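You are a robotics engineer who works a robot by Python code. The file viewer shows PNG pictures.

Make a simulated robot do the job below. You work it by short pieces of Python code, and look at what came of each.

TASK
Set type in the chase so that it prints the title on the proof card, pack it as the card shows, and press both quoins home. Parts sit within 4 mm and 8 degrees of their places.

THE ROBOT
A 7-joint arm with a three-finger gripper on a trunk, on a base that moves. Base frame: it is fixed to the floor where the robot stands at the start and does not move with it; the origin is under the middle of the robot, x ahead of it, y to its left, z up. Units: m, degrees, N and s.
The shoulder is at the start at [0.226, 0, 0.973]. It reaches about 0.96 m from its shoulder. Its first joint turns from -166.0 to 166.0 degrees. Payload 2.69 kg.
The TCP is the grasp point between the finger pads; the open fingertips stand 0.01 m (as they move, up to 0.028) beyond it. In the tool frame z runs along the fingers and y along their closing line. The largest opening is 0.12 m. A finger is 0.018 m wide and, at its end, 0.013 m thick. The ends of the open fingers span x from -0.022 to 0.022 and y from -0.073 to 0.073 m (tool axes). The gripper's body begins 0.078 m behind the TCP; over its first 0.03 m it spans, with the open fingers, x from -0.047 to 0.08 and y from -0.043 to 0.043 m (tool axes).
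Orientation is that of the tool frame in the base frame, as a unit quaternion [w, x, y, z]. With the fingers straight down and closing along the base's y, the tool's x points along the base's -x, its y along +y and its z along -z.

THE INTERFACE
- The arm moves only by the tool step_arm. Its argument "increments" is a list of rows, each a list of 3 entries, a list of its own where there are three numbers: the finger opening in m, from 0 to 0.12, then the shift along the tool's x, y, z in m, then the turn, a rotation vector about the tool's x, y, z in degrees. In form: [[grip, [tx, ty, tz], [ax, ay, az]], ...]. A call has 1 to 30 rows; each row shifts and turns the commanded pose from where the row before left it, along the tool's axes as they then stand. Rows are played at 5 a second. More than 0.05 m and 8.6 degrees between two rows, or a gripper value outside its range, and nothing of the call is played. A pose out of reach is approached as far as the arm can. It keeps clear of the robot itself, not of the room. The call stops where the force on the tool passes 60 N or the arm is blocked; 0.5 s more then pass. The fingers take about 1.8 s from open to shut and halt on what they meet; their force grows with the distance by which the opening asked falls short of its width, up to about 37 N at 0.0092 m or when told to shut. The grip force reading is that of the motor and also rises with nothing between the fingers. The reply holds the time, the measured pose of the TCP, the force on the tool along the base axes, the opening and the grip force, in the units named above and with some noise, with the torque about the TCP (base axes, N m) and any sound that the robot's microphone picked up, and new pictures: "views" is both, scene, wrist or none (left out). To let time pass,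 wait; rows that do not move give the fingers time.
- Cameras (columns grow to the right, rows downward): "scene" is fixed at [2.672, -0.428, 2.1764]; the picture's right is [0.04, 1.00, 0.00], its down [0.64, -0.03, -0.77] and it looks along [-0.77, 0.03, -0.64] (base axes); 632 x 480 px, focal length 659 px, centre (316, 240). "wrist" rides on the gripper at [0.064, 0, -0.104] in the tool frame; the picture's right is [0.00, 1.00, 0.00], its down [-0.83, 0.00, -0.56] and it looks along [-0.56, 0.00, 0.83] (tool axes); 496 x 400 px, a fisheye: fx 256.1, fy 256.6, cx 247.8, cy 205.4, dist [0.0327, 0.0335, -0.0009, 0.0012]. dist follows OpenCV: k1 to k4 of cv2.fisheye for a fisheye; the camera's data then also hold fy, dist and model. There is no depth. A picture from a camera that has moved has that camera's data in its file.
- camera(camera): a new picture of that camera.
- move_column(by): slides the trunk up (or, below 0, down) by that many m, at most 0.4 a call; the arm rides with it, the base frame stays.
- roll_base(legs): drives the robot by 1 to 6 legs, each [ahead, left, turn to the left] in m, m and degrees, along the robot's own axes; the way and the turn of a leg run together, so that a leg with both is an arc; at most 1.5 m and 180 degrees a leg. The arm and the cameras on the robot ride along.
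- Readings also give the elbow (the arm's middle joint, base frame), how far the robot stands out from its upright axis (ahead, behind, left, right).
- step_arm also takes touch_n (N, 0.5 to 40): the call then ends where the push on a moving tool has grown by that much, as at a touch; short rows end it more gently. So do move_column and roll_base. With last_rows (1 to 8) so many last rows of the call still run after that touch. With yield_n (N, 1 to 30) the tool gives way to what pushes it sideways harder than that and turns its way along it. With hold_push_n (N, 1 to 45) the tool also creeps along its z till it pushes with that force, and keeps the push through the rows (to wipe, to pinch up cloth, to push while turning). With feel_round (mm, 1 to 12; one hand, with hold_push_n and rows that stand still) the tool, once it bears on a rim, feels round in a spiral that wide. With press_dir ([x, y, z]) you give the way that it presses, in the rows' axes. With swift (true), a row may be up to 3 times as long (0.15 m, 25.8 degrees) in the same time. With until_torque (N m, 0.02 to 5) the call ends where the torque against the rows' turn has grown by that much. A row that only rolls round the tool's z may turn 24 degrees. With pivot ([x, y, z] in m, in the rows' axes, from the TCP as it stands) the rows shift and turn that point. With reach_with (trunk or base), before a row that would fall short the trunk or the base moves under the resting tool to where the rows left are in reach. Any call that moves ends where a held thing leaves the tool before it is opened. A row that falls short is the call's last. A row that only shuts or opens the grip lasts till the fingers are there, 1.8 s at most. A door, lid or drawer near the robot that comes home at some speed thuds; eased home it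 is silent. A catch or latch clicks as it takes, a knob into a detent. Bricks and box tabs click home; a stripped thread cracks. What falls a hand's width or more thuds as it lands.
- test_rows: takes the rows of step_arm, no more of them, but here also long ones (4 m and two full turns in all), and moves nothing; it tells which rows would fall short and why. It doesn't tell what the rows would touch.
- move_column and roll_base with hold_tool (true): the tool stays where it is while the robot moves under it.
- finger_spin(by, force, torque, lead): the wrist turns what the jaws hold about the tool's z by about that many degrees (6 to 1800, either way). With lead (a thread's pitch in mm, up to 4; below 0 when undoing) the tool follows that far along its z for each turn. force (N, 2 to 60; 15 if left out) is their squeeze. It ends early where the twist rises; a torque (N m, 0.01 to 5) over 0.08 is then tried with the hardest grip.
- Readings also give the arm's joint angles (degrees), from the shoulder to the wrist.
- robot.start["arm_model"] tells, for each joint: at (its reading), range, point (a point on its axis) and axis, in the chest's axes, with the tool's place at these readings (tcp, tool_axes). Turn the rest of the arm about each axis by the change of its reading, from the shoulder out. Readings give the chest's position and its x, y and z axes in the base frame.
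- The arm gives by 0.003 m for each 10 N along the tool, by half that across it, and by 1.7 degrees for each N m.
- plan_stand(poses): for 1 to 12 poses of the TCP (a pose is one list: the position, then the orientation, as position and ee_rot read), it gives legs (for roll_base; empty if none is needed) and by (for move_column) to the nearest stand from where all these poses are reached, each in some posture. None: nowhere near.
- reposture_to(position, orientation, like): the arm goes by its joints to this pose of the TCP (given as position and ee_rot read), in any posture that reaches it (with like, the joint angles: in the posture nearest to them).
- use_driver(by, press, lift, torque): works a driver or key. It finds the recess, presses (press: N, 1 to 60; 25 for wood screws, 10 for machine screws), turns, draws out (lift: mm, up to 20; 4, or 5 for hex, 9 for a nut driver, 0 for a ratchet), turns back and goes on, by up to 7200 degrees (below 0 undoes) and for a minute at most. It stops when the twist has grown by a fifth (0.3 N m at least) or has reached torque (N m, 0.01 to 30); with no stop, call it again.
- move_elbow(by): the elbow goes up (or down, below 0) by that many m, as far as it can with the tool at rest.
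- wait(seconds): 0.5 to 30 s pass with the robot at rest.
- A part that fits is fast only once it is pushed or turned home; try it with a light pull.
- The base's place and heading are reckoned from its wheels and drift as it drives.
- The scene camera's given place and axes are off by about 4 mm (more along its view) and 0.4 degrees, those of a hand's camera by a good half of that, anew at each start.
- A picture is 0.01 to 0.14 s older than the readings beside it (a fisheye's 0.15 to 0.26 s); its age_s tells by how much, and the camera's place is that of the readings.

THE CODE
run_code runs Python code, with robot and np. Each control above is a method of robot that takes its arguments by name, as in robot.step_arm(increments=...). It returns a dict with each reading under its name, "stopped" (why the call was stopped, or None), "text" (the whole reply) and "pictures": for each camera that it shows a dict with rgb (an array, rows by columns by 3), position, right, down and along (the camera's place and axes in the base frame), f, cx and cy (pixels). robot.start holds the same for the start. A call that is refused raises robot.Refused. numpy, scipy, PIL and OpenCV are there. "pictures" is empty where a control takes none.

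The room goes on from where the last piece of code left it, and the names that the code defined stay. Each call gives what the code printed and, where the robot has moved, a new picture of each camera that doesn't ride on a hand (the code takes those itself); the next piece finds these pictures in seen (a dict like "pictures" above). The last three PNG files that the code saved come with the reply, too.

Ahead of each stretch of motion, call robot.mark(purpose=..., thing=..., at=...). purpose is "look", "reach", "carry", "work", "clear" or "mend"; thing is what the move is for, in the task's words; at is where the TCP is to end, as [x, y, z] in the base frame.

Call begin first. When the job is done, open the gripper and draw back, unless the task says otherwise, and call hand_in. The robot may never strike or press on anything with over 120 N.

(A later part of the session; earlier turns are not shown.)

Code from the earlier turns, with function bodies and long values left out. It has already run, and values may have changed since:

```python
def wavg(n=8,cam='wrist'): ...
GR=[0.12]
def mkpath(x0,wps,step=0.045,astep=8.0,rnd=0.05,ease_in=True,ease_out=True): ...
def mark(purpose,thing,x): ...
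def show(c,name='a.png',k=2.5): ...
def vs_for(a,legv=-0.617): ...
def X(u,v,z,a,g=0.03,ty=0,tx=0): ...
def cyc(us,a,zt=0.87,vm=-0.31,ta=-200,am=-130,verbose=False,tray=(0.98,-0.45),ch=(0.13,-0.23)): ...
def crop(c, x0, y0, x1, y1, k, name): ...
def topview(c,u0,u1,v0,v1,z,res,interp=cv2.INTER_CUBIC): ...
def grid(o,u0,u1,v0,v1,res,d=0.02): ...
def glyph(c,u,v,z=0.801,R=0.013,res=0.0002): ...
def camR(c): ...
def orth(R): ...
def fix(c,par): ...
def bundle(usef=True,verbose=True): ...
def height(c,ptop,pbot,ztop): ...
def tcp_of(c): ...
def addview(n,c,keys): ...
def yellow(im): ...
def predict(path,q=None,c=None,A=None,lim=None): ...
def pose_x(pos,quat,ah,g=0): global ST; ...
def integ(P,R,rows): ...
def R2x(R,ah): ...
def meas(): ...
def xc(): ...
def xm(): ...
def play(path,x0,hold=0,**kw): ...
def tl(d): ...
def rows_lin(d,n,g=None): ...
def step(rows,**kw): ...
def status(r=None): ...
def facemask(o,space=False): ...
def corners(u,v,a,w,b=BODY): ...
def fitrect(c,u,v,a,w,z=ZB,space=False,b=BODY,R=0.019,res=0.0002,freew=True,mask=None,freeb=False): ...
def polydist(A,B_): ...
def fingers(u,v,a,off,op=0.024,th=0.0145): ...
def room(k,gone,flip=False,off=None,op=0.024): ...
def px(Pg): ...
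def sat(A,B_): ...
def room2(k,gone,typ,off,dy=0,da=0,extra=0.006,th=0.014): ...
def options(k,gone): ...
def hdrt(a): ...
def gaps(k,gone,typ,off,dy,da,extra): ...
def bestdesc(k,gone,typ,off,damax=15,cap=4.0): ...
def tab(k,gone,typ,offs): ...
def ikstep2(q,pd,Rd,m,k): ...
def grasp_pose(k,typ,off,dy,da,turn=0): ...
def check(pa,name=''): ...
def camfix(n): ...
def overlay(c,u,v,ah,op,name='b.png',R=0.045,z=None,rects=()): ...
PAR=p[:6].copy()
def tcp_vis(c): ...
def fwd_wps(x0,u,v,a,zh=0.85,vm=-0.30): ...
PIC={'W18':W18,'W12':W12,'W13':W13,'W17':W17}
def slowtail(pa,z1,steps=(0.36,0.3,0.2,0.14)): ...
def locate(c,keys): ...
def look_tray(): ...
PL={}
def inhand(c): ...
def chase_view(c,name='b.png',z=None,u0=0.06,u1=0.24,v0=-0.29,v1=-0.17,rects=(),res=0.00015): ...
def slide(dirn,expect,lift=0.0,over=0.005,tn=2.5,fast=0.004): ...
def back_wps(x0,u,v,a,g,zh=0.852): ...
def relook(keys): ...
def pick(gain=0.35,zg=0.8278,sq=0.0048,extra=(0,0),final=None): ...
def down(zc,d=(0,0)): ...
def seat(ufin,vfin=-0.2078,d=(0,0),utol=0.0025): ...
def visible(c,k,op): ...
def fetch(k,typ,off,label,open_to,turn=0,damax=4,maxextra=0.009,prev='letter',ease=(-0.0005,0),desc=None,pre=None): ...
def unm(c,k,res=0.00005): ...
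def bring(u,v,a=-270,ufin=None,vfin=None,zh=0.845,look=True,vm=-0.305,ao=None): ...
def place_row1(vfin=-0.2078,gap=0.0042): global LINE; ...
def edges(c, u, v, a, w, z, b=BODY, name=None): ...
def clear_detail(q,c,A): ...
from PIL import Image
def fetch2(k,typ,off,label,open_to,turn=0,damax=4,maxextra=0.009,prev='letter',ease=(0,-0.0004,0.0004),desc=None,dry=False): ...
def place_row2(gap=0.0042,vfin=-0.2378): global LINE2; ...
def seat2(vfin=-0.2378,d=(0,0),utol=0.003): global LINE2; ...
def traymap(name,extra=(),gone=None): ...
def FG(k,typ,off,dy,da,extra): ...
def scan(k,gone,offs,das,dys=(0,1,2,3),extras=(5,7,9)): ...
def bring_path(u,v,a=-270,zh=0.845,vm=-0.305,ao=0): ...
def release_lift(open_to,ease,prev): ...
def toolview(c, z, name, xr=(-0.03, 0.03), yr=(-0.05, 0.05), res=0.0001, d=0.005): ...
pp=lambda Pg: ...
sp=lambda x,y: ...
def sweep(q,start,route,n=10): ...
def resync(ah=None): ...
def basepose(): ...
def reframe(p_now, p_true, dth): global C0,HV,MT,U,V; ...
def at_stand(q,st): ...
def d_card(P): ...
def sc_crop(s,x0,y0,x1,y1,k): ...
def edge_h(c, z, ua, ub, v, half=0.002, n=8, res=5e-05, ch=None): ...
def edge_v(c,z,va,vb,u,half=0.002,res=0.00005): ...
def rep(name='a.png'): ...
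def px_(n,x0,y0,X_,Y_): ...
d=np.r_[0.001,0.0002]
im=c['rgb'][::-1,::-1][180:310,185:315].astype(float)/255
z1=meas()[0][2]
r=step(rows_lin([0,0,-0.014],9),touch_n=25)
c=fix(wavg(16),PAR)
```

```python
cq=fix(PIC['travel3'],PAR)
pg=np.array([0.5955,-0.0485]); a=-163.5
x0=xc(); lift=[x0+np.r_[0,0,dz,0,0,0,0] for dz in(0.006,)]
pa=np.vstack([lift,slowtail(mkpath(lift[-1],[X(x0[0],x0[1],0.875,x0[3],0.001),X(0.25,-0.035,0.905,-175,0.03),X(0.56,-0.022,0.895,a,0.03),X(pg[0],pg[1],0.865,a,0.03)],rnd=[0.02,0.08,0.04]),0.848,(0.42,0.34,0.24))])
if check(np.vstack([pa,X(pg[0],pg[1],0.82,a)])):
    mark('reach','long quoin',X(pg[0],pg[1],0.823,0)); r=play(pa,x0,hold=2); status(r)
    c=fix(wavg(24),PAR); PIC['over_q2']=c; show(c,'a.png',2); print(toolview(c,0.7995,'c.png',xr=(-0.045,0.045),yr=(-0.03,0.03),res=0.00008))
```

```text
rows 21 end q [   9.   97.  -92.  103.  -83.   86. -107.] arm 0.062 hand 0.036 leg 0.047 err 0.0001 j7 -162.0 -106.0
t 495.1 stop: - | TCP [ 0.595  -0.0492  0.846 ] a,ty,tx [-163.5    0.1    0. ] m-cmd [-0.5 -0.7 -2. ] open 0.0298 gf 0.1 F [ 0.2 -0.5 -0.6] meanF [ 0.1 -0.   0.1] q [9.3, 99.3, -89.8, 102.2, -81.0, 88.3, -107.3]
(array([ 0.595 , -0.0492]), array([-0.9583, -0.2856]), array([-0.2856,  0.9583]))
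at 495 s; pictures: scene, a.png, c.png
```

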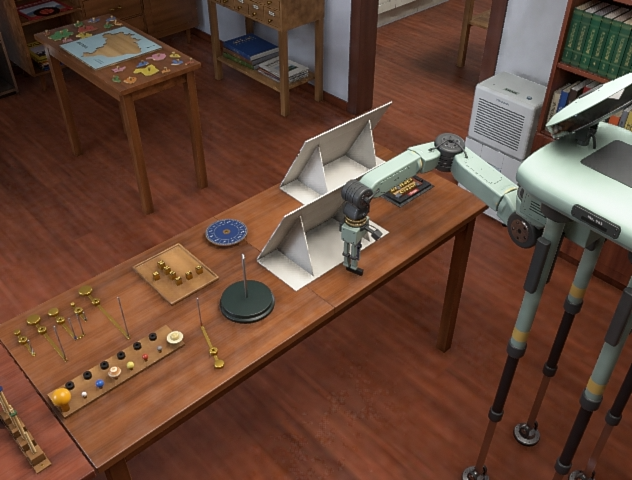

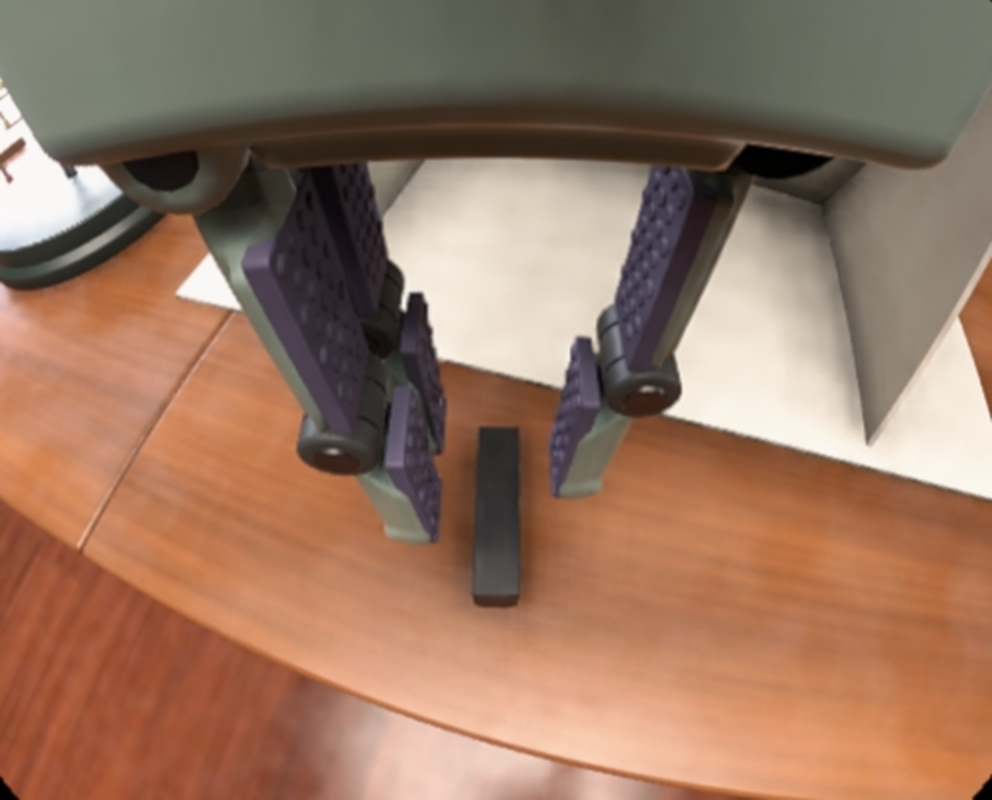

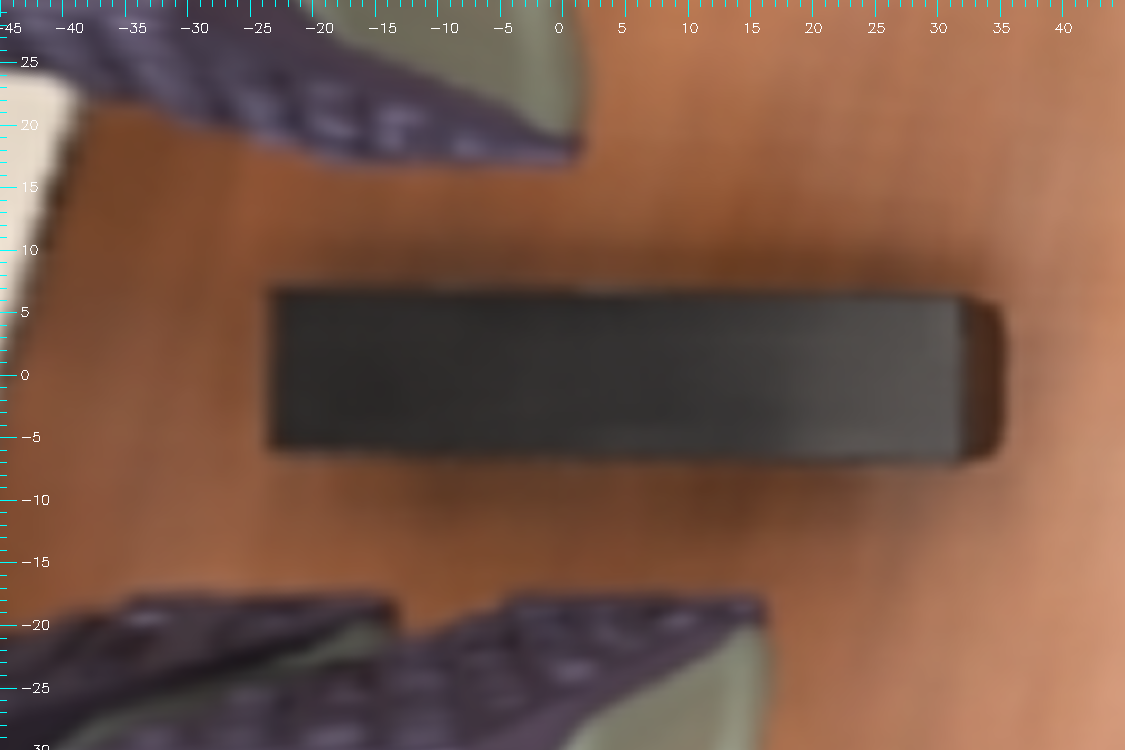

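```python
p0,hd,rt=toolview(c,0.7995,'c.png',xr=(-0.045,0.045),yr=(-0.03,0.03),res=0.00008)
x0=xc(); x1=x0.copy(); x1[:2]+=0.0040*rt+0.0001*hd; x1[3]-=0.9; x1[6]=0.024
zt=0.8232+0.0012
pa=np.array([np.r_[x0[:2]+(x1[:2]-x0[:2])*s_,x0[2]+(zt-x0[2])*t_,x1[3:]] for s_,t_ in[(0.5,0.12),(0.9,0.33),(1,0.58),(1,0.8),(1,0.93),(1,1)]])
r=play(pa,x0,touch_n=2.5); status(r)
if r['stopped'] is None:
    r=step([[0.0055,[0,0,0],[0,0,0]]]*2); status(r); PL.update(k='q2',zg=meas()[0][2],label='long quoin')
c=fix(wavg(24),PAR); PIC['held_q2']=c; toolview(c,0.7995,'c.png',xr=(-0.04,0.04),yr=(-0.02,0.02),res=0.00006); print(tcp_vis(c)[0])
```

```text
t 496.7 stop: - | TCP [ 0.5939 -0.0445  0.8215] a,ty,tx [-164.5    0.     0.1] m-cmd [-0.3  0.2 -2.9] open 0.0235 gf 0.1 F [-0.4 -0.2  0.5] meanF None q [9.5, 97.7, -91.9, 103.7, -83.1, 86.4, -105.3]
t 497.7 stop: - | TCP [ 0.594  -0.0445  0.8215] a,ty,tx [-164.5    0.1    0.1] m-cmd [-0.3  0.2 -2.9] open 0.0138 gf 29.4 F [-0.5  0.  -0.6] meanF [ 0.1  0.  -0.1] q [9.6, 97.7, -91.9, 103.7, -83.1, 86.4, -105.3]
[ 0.5934 -0.0453  0.8216]
at 498 s; pictures: scene, c.png
```

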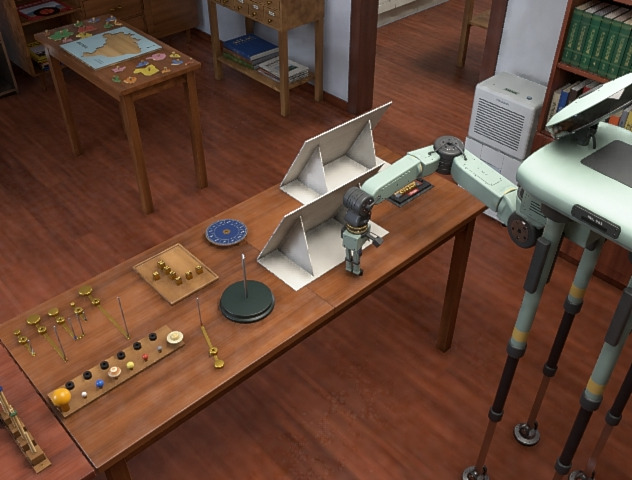

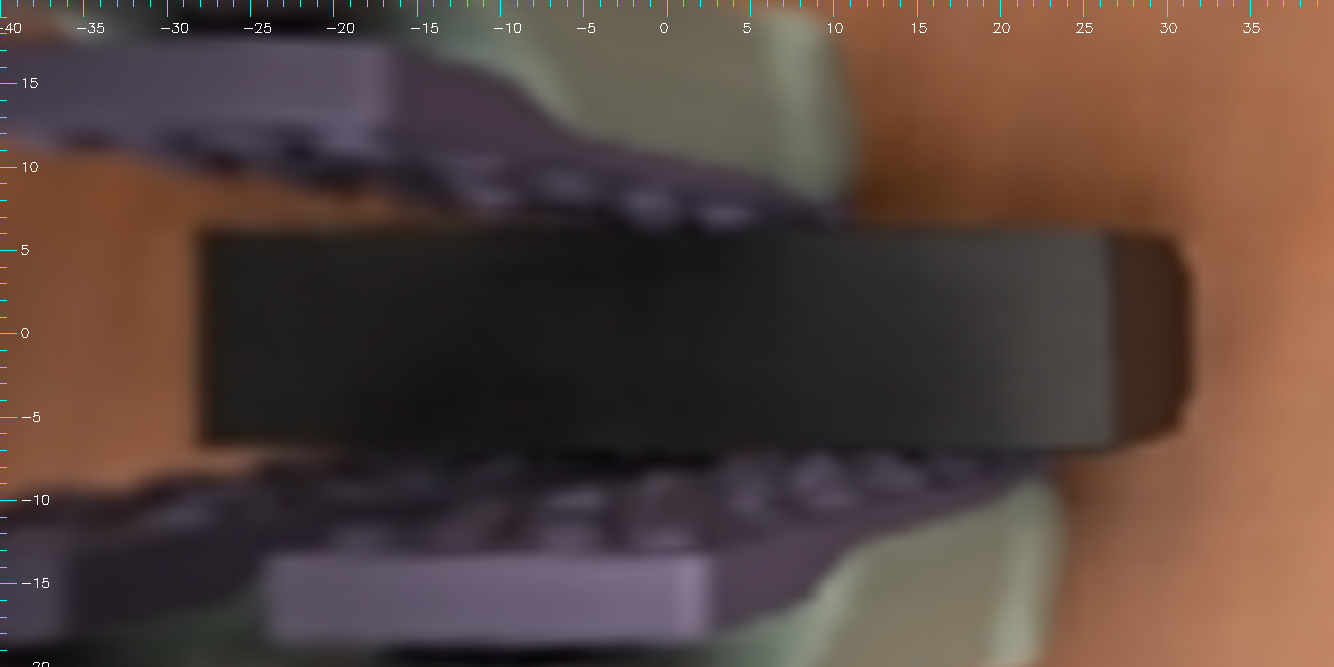

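```python
x0=xc(); g=GR[0]; pq=np.array([0.1425,-0.2735]); a=-270
pa=slowtail(mkpath(x0,[X(x0[0]-0.004,x0[1]+0.012,0.875,x0[3],g),X(0.42,-0.01,0.90,-190,g),X(0.20,-0.06,0.90,-228,g),X(pq[0],pq[1]+0.02,0.885,a+3,g),X(pq[0],pq[1],0.862,a,g)],rnd=[0.025,0.08,0.08,0.03]),0.8480,(0.42,0.34,0.24))
if check(np.vstack([pa,X(pq[0],pq[1],0.828,a)])):
    mark('carry','long quoin',X(pq[0],pq[1],0.829,0)); r=play(pa,x0,hold=2); status(r)
    c=fix(wavg(24),PAR); PIC['over_n2']=c; show(c,'a.png',2); print(tcp_vis(c)[0]); print(toolview(c,0.797,'c.png',xr=(-0.055,0.055),yr=(-0.025,0.035),res=0.00008))
```

```text
rows 21 end q [ 43.  97. -95.  68. -82.  88. -69.] arm 0.077 hand 0.052 leg 0.046 err 0.0000 j7 -105.0 -69.0
t 502.2 stop: - | TCP [ 0.1404 -0.2715  0.8453] a,ty,tx [-269.9    0.2    0.2] m-cmd [-2.1  2.  -2.7] open 0.0138 gf 29.9 F [-0.1  0.1 -1.1] meanF [ 0.2 -0.4 -1.5] q [43.2, 98.0, -93.6, 68.2, -81.3, 89.9, -68.9]
[ 0.1403 -0.2715  0.8451]
(array([ 0.1402, -0.2713]), array([-0.0028,  1.    ]), array([1.    , 0.0028]))
at 502 s; pictures: scene, a.png, c.png
```

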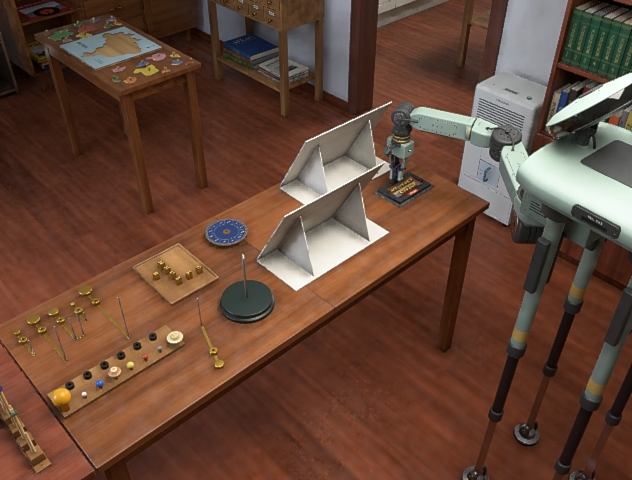

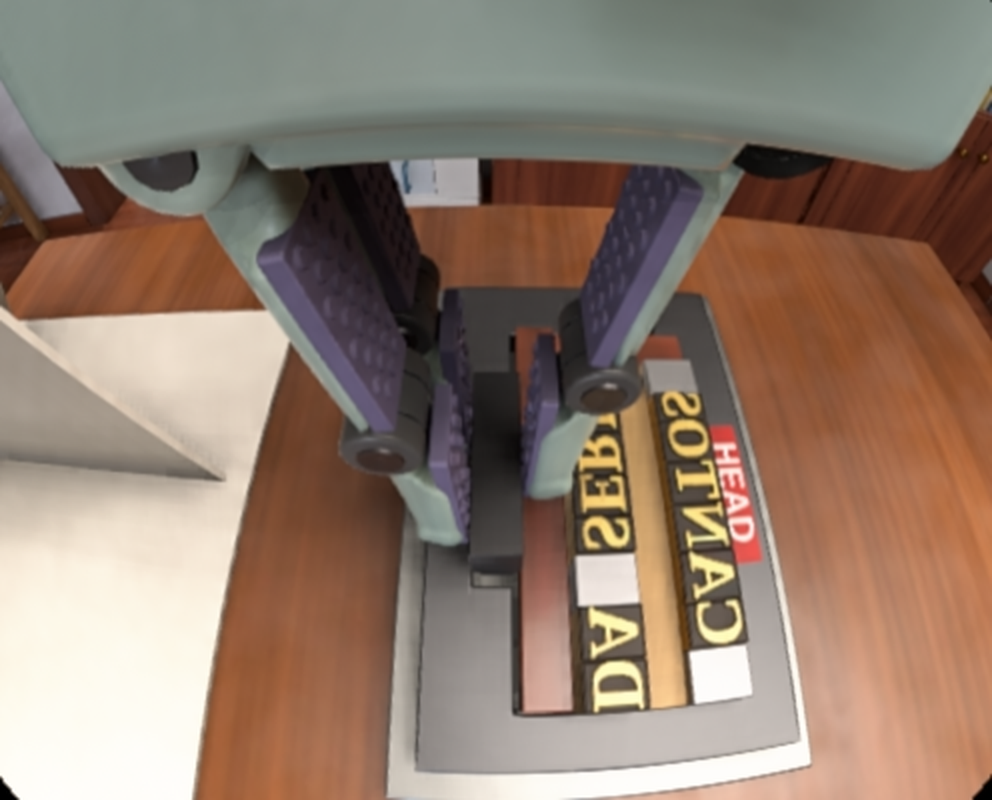

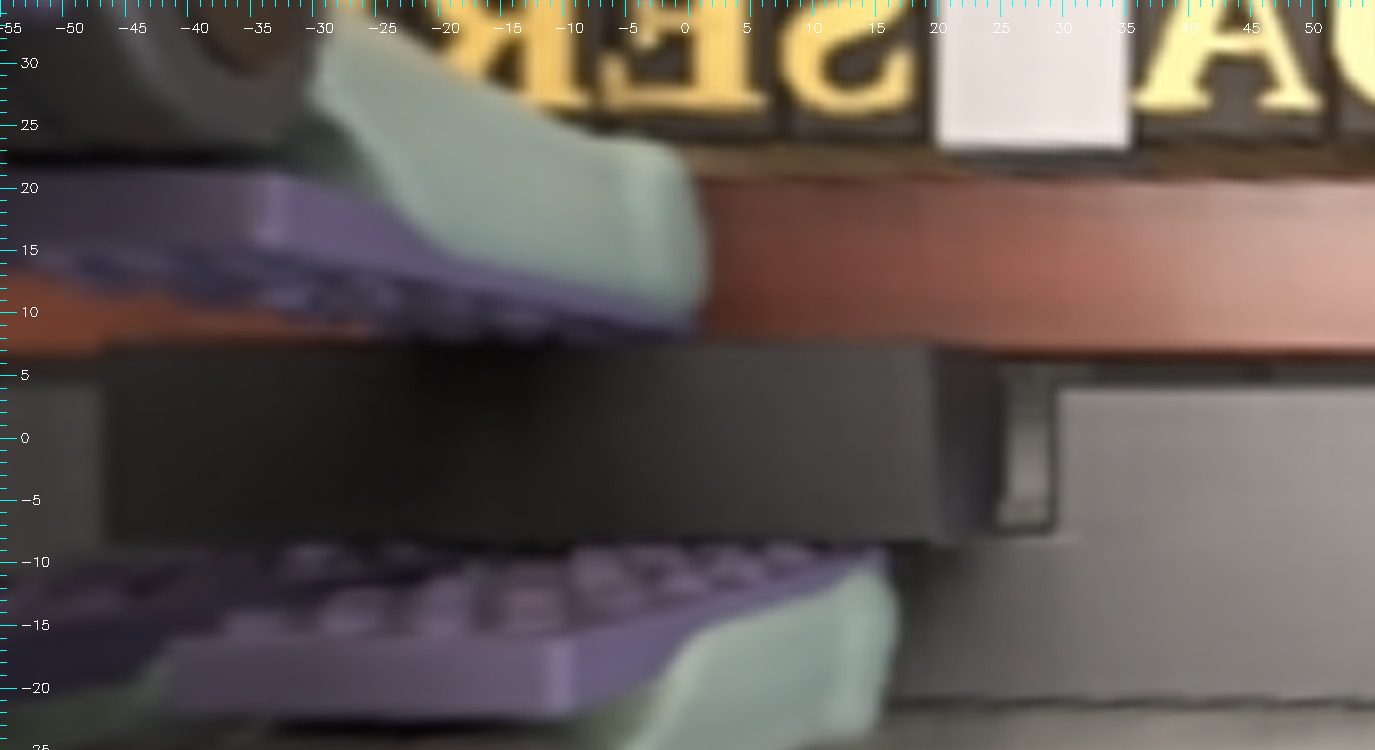

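```python
x0=xc(); d=np.r_[0.0019,-0.0003]
r=step(rows_lin([d[0],d[1],-0.002],1)+rows_lin([0,0,-0.004],2)+rows_lin([0,0,-0.015],10),touch_n=4); status(r)
c=fix(wavg(16),PAR); PIC['in_n2']=c; print(tcp_vis(c)[0]); toolview(c,0.797,'c.png',xr=(-0.055,0.055),yr=(-0.025,0.035),res=0.00008)
```

```text
t 505.0 stop: stopped in row 11: the force on the tool changed by as much  | TCP [ 0.1434 -0.2721  0.8297] a,ty,tx [-269.9    0.2    0.3] m-cmd [-1.   1.7  0. ] open 0.0138 gf 29.7 F [-1.2  1.3 -0.8] meanF None q [43.0, 97.0, -94.4, 68.4, -82.0, 88.8, -68.6]
[ 0.1432 -0.2722  0.8299]
at 505 s; pictures: scene, c.png
```

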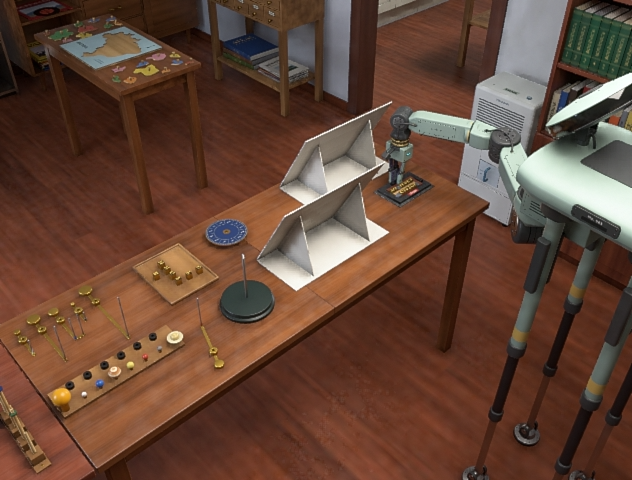

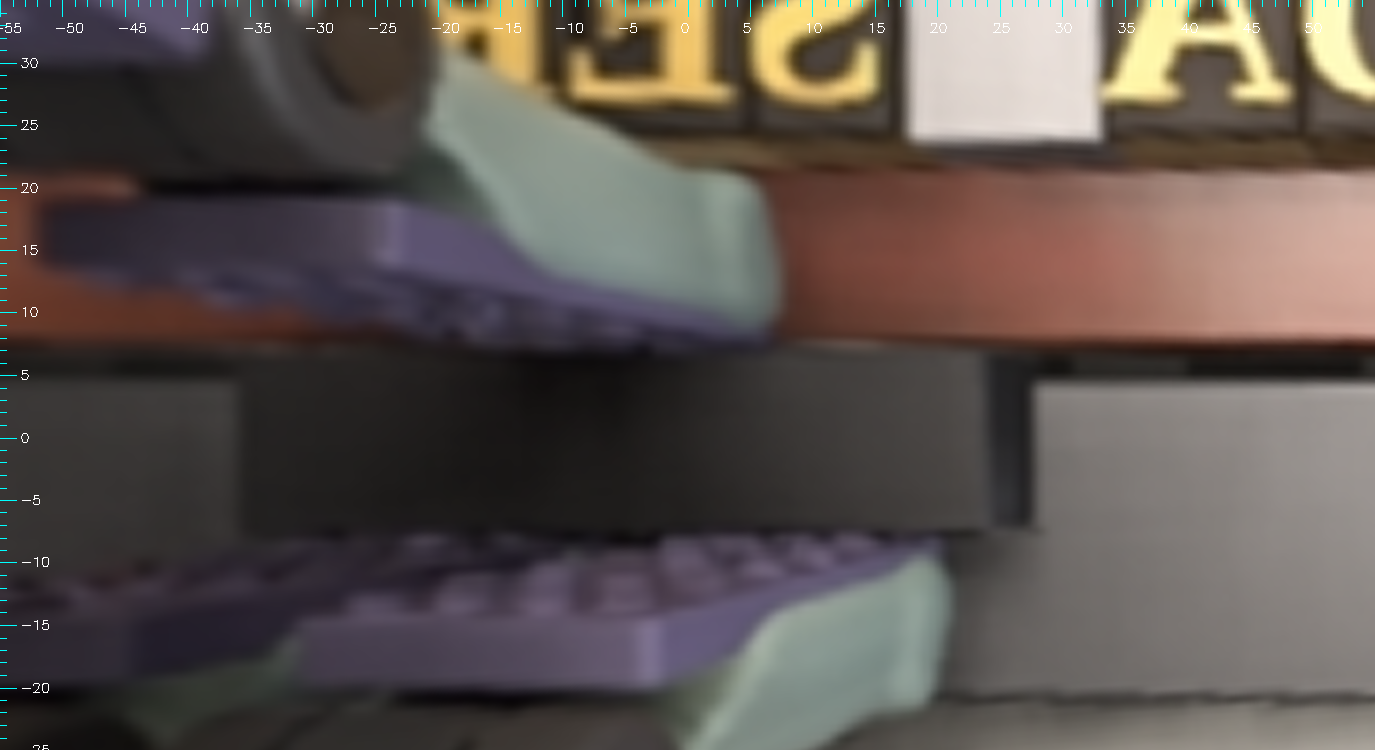

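```python
mark('work','long quoin',X(0.142,-0.272,0.833,0))
r=step([[0.0172,tl([0,-0.0006,0.0003]),[0,0,0]],[0.0172,[0,0,0],[0,0,0]]]+rows_lin([0,0,0.004],2,0.0172)+rows_lin([0,0,0.0065],2,0.0172)); status(r)
c=fix(wavg(16),PAR); PIC['rel_n2']=c; print(tcp_vis(c)[0]); toolview(c,0.805,'a.png',xr=(-0.055,0.055),yr=(-0.025,0.035),res=0.00008)
```

```text
t 506.6 stop: - | TCP [ 0.1435 -0.2739  0.8394] a,ty,tx [-270.    -0.2   -0.1] m-cmd [-0.9  0.5 -1.1] open 0.0169 gf 0.0 F [ 0.4 -0.   0.2] meanF None q [43.0, 97.7, -93.7, 68.1, -81.4, 89.3, -68.8]
  !! heard: snap
[ 0.1431 -0.274   0.8401]
at 507 s; pictures: scene, a.png
```

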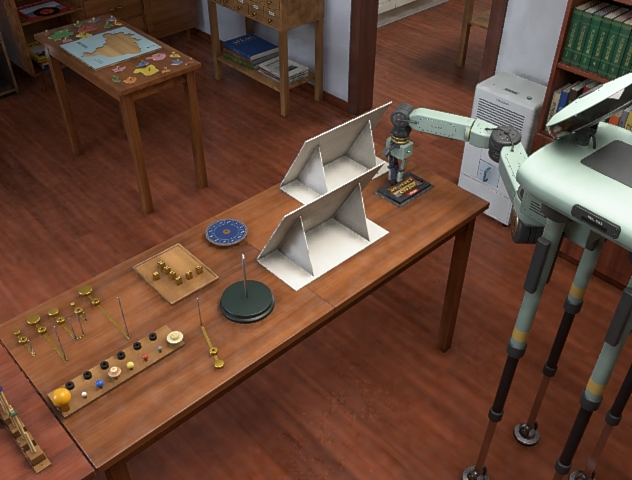

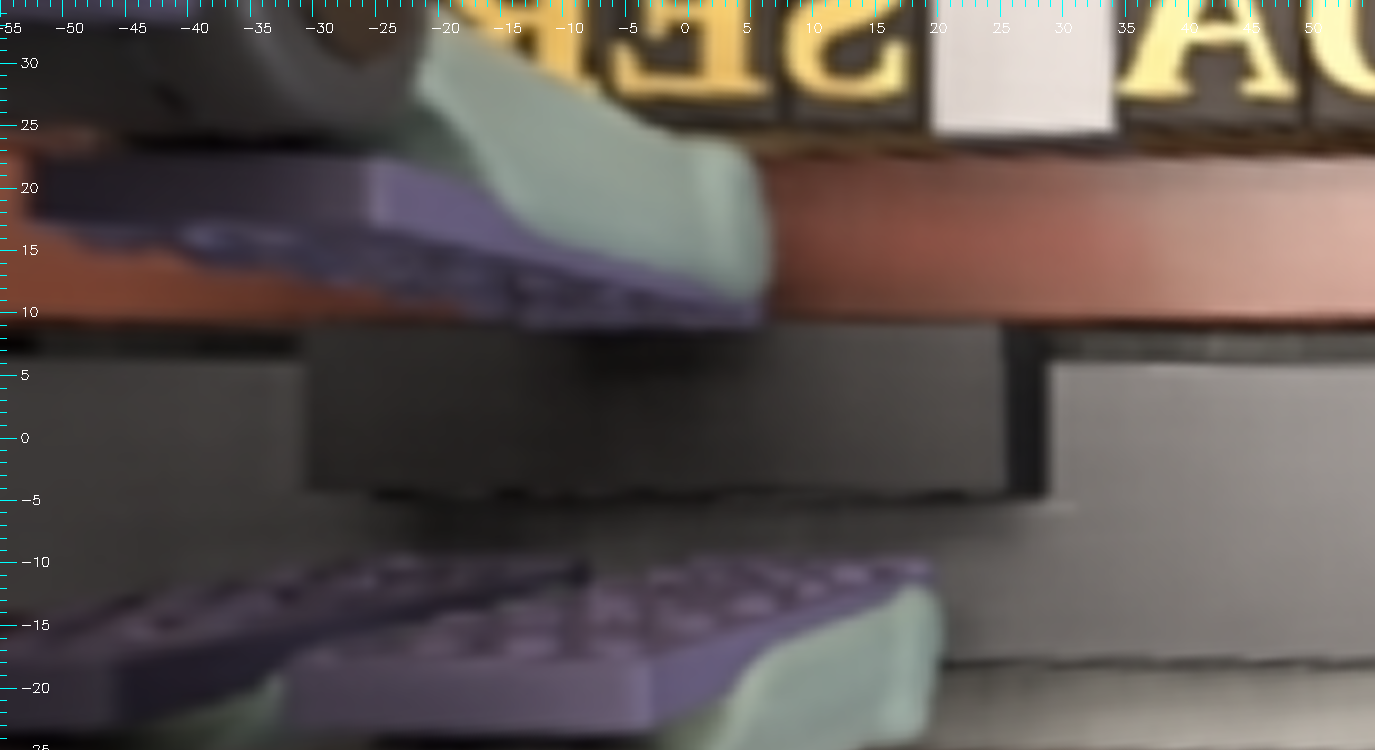

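```python
r=step([[0.001,tl([-0.0018,0.002,0]),[0,0,0]],[0.001,[0,0,0],[0,0,0]]]+rows_lin([0,0,-0.021],14,0.001),touch_n=25); status(r); print([l for l in r['text'].split('\n') if 'heard' in l or 'stopped' in l])
c=fix(wavg(16),PAR); PIC['press_n2']=c; print(tcp_vis(c)[0]); toolview(c,0.805,'a.png',xr=(-0.055,0.055),yr=(-0.025,0.035),res=0.00008)
```

```text
t 510.1 stop: - | TCP [ 0.1416 -0.2722  0.832 ] a,ty,tx [-269.9   -0.1   -0.5] m-cmd [-1.   0.2 12.6] open 0.0 gf 31.3 F [-0.3  1.4 21.4] meanF None q [43.4, 96.9, -94.2, 68.7, -82.0, 88.4, -68.9]
[]
[ 0.1406 -0.2725  0.8319]
at 510 s; pictures: scene, a.png
```

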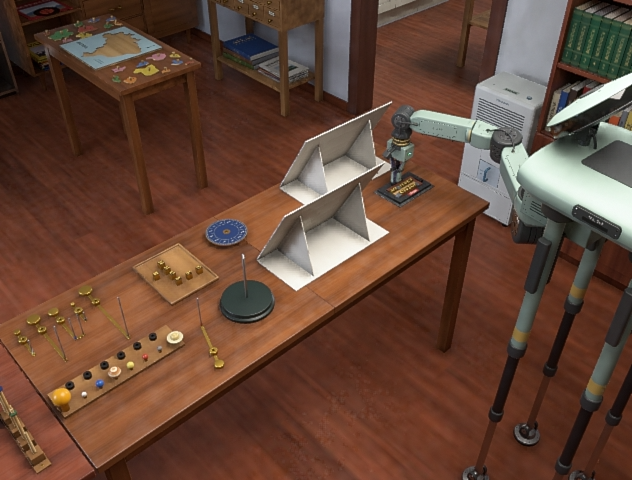

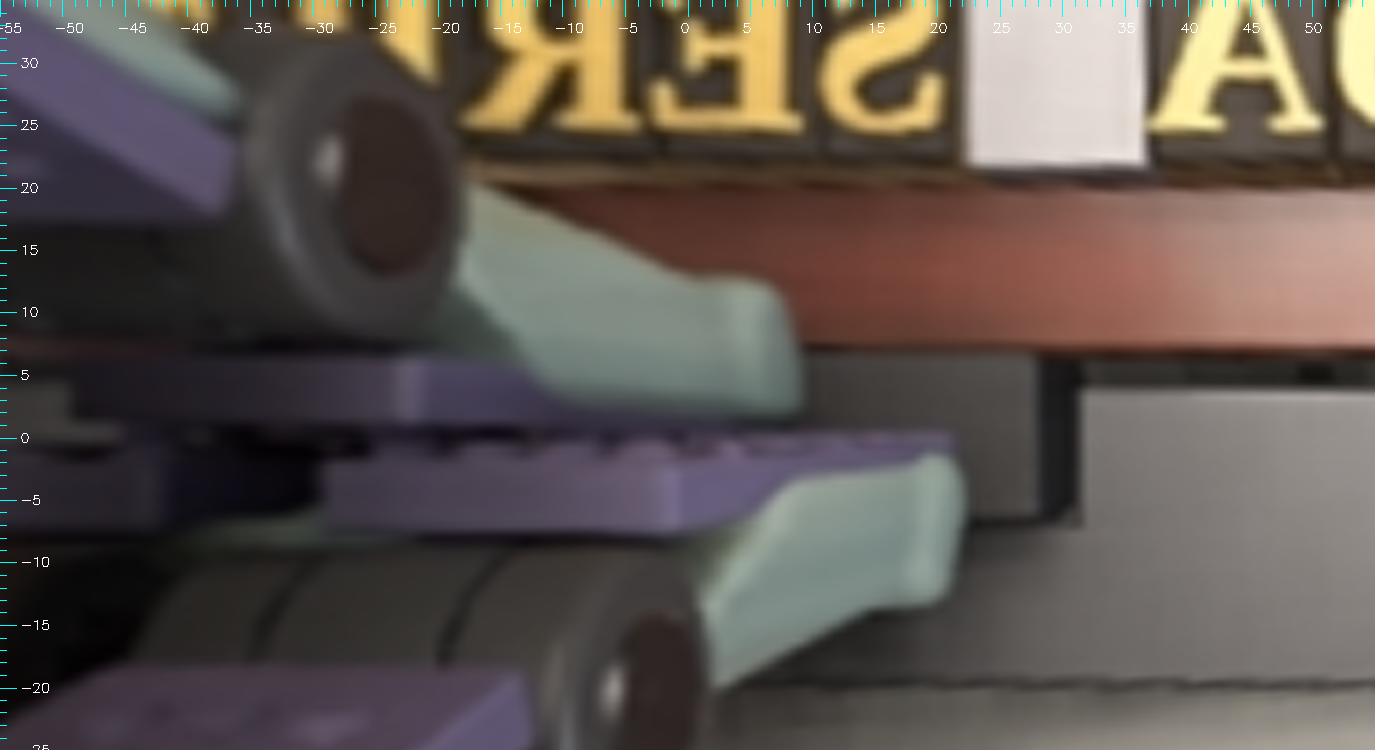

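```python
x0=xc(); print(x0)
first=[np.r_[x0[:2],z,x0[3:]] for z in(0.828,0.838,0.85)]
pa=np.vstack([first,mkpath(first[-1],[X(x0[0],x0[1]+0.003,0.875,-270,0.02),X(0.16,-0.232,0.935,-270,0.12)],rnd=0.02,ease_in=False)])
if check(pa):
    mark('clear','long quoin',X(0.16,-0.232,0.935,0)); r=play(pa,x0,hold=3); status(r)
    c=fix(wavg(32),PAR); PIC['final']=c; show(c,'a.png',2)
    u0,u1,v0,v1,res=0.035,0.235,-0.305,-0.17,0.000125
    o=topview(c,u0,u1,v0,v1,0.805,res); o=((o/255.)**0.75*255).astype(np.uint8); Image.fromarray(grid(o,u0,u1,v0,v1,res,0.01)).save('b.png')
    Image.fromarray(o[:,::-1]).resize((800,540),Image.LANCZOS).save('c.png')
```

```text
[   0.1426   -0.2724    0.8195 -270.       -0.        0.        0.001 ]
 rows 10 end q [ 48. 105. -88.  77. -76.  96. -64.] arm 0.095 hand 0.069 leg 0.068 err 0.0001 j7 -69.0 -64.0
t 512.8 stop: - | TCP [ 0.1597 -0.2324  0.9361] a,ty,tx [-270.     0.    -0.1] m-cmd [-0.3 -0.4  1.1] open 0.1198 gf 0.2 F [-0.7  0.   0.2] meanF [-0.2  0.5  0. ] q [48.1, 105.5, -87.6, 77.0, -75.4, 95.7, -63.7]
at 513 s; pictures: scene, a.png, b.png, c.png
```

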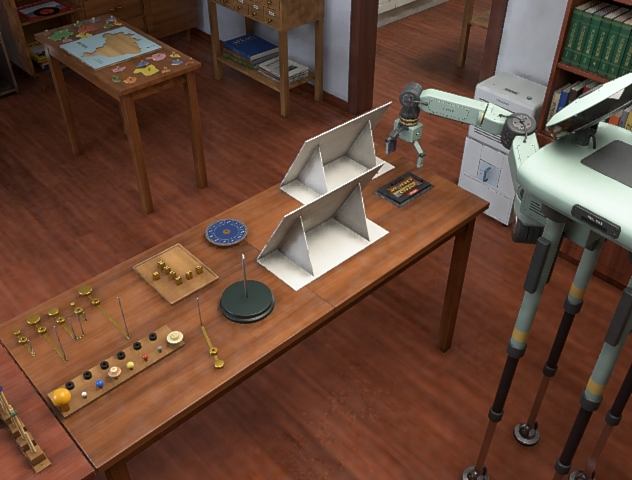

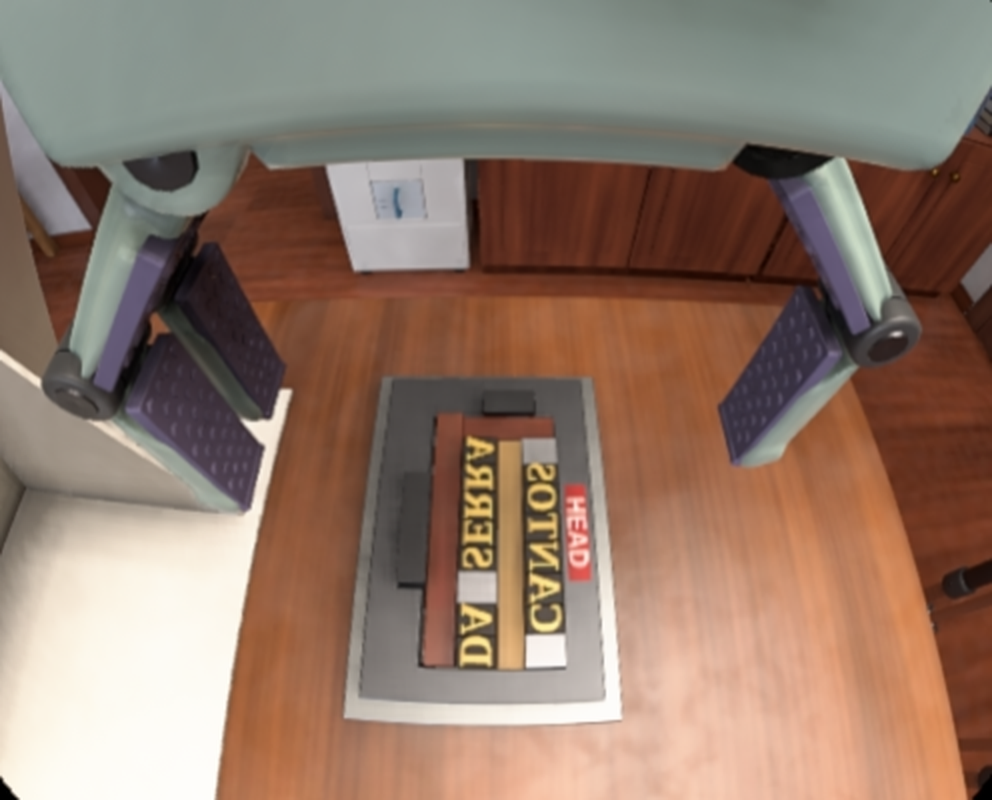

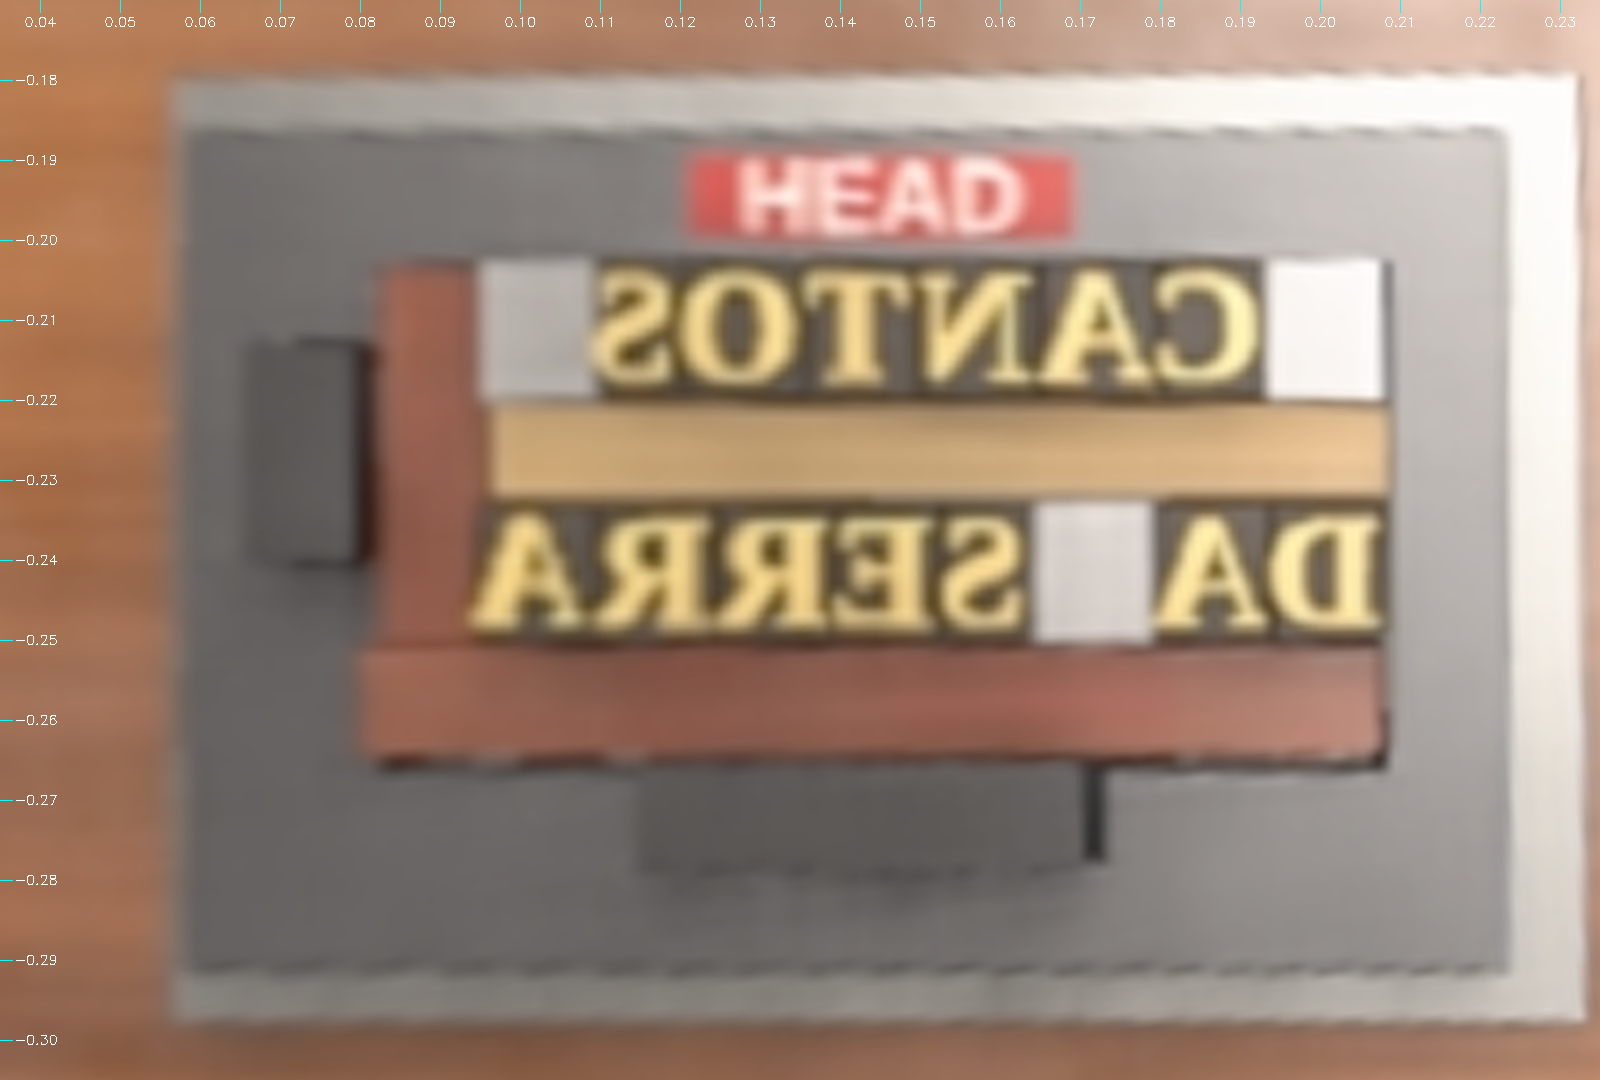

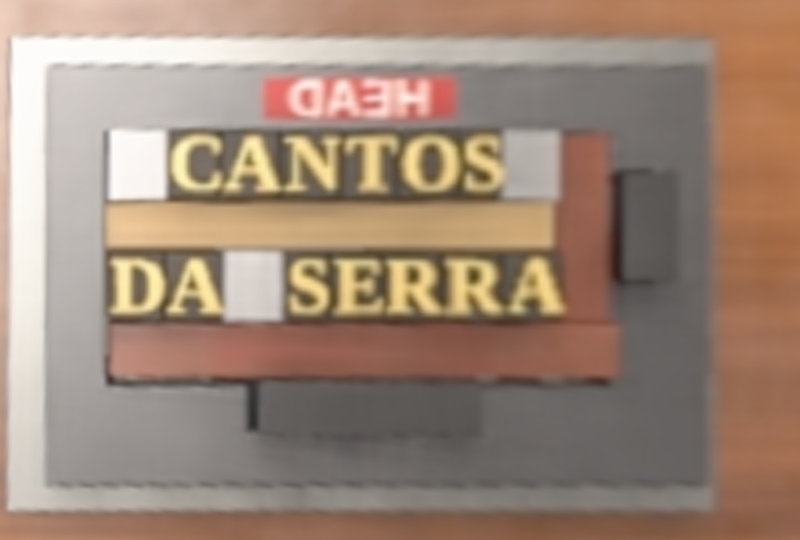

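```python
c=PIC['in_n2']
o1=topview(fix(PIC['over_foot2'],PAR),0.09,0.172,-0.253,-0.200,0.809,0.00006)[:,::-1]
Image.fromarray(o1).save('a.png')
s=wavg(24,'scene'); s0=robot.start['pictures']['scene']
Image.fromarray(np.vstack([sc_crop(s0,0,90,500,480,2),sc_crop(s,0,90,500,480,2)])).save('b.png')
Image.fromarray(np.hstack([sc_crop(s0,125,235,225,310,7),sc_crop(s,125,235,225,310,7)])).save('c.png')
```

```text
at 513 s; pictures: a.png, b.png, c.png
```

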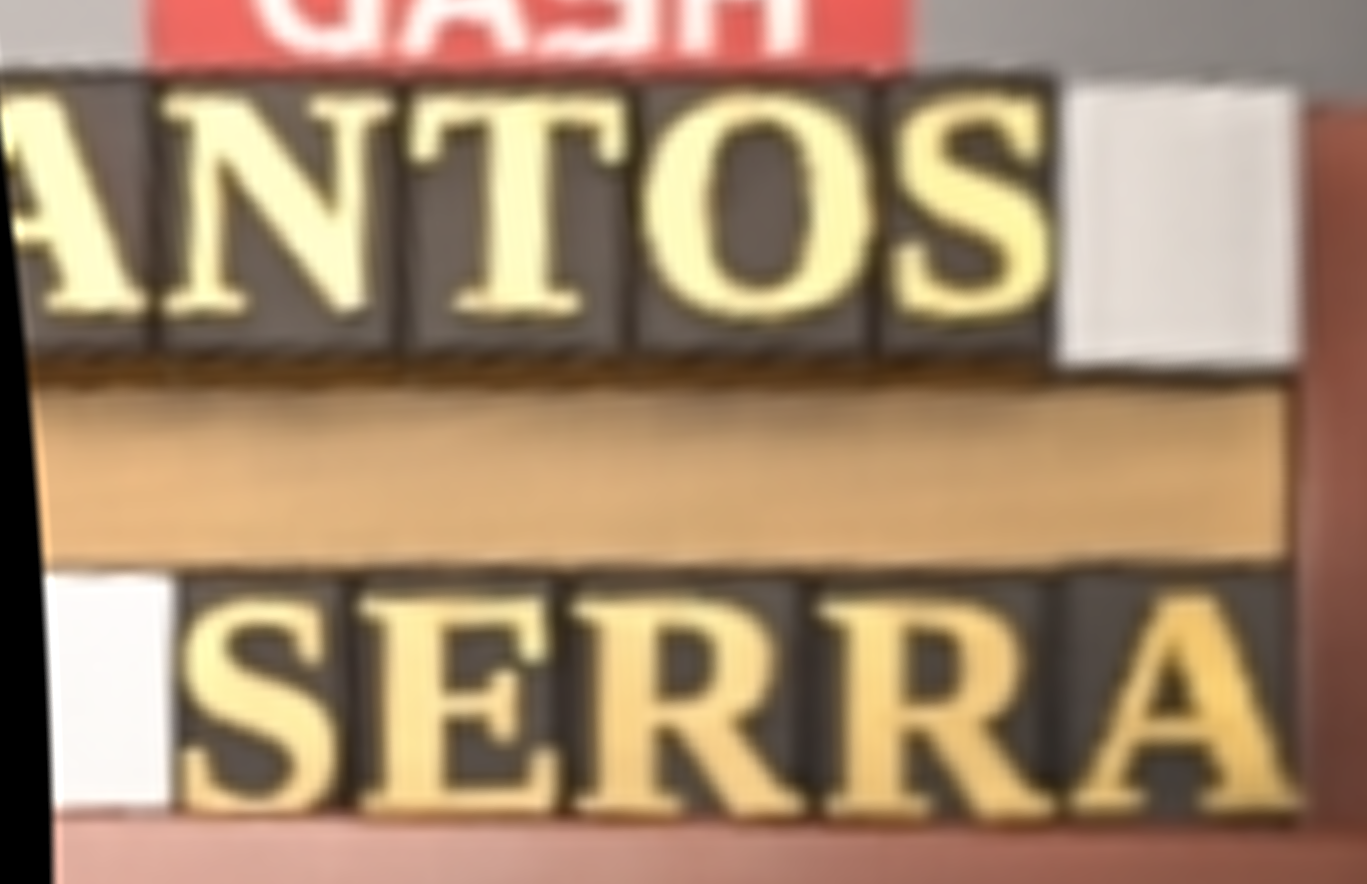

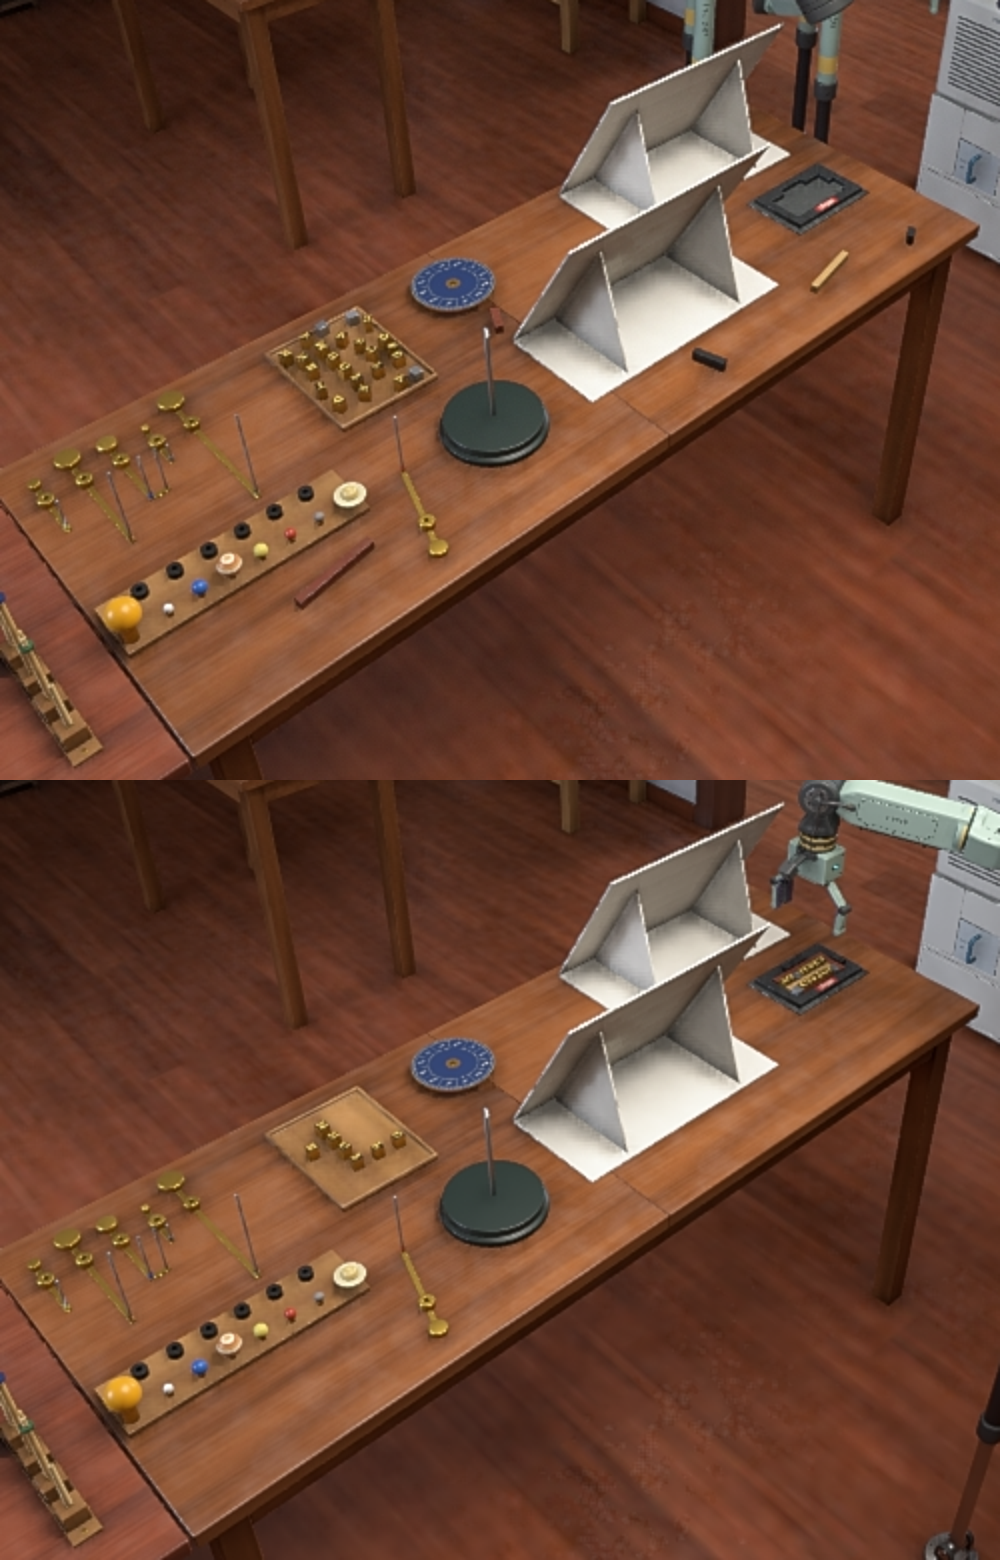

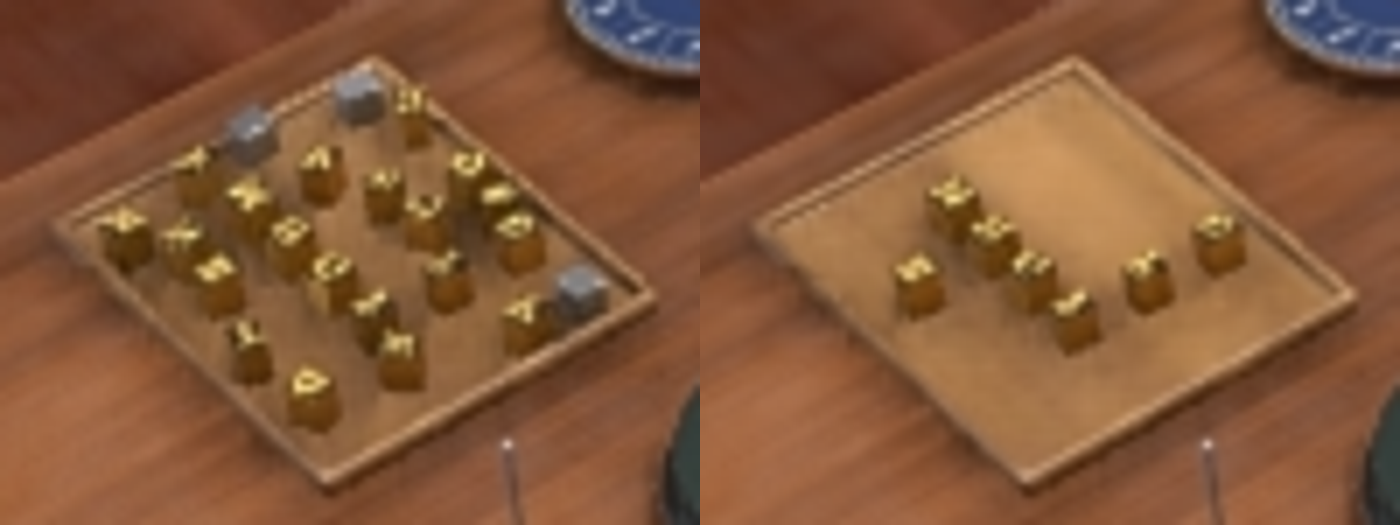

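Request:
hand_in()

```text
Handed in.
```

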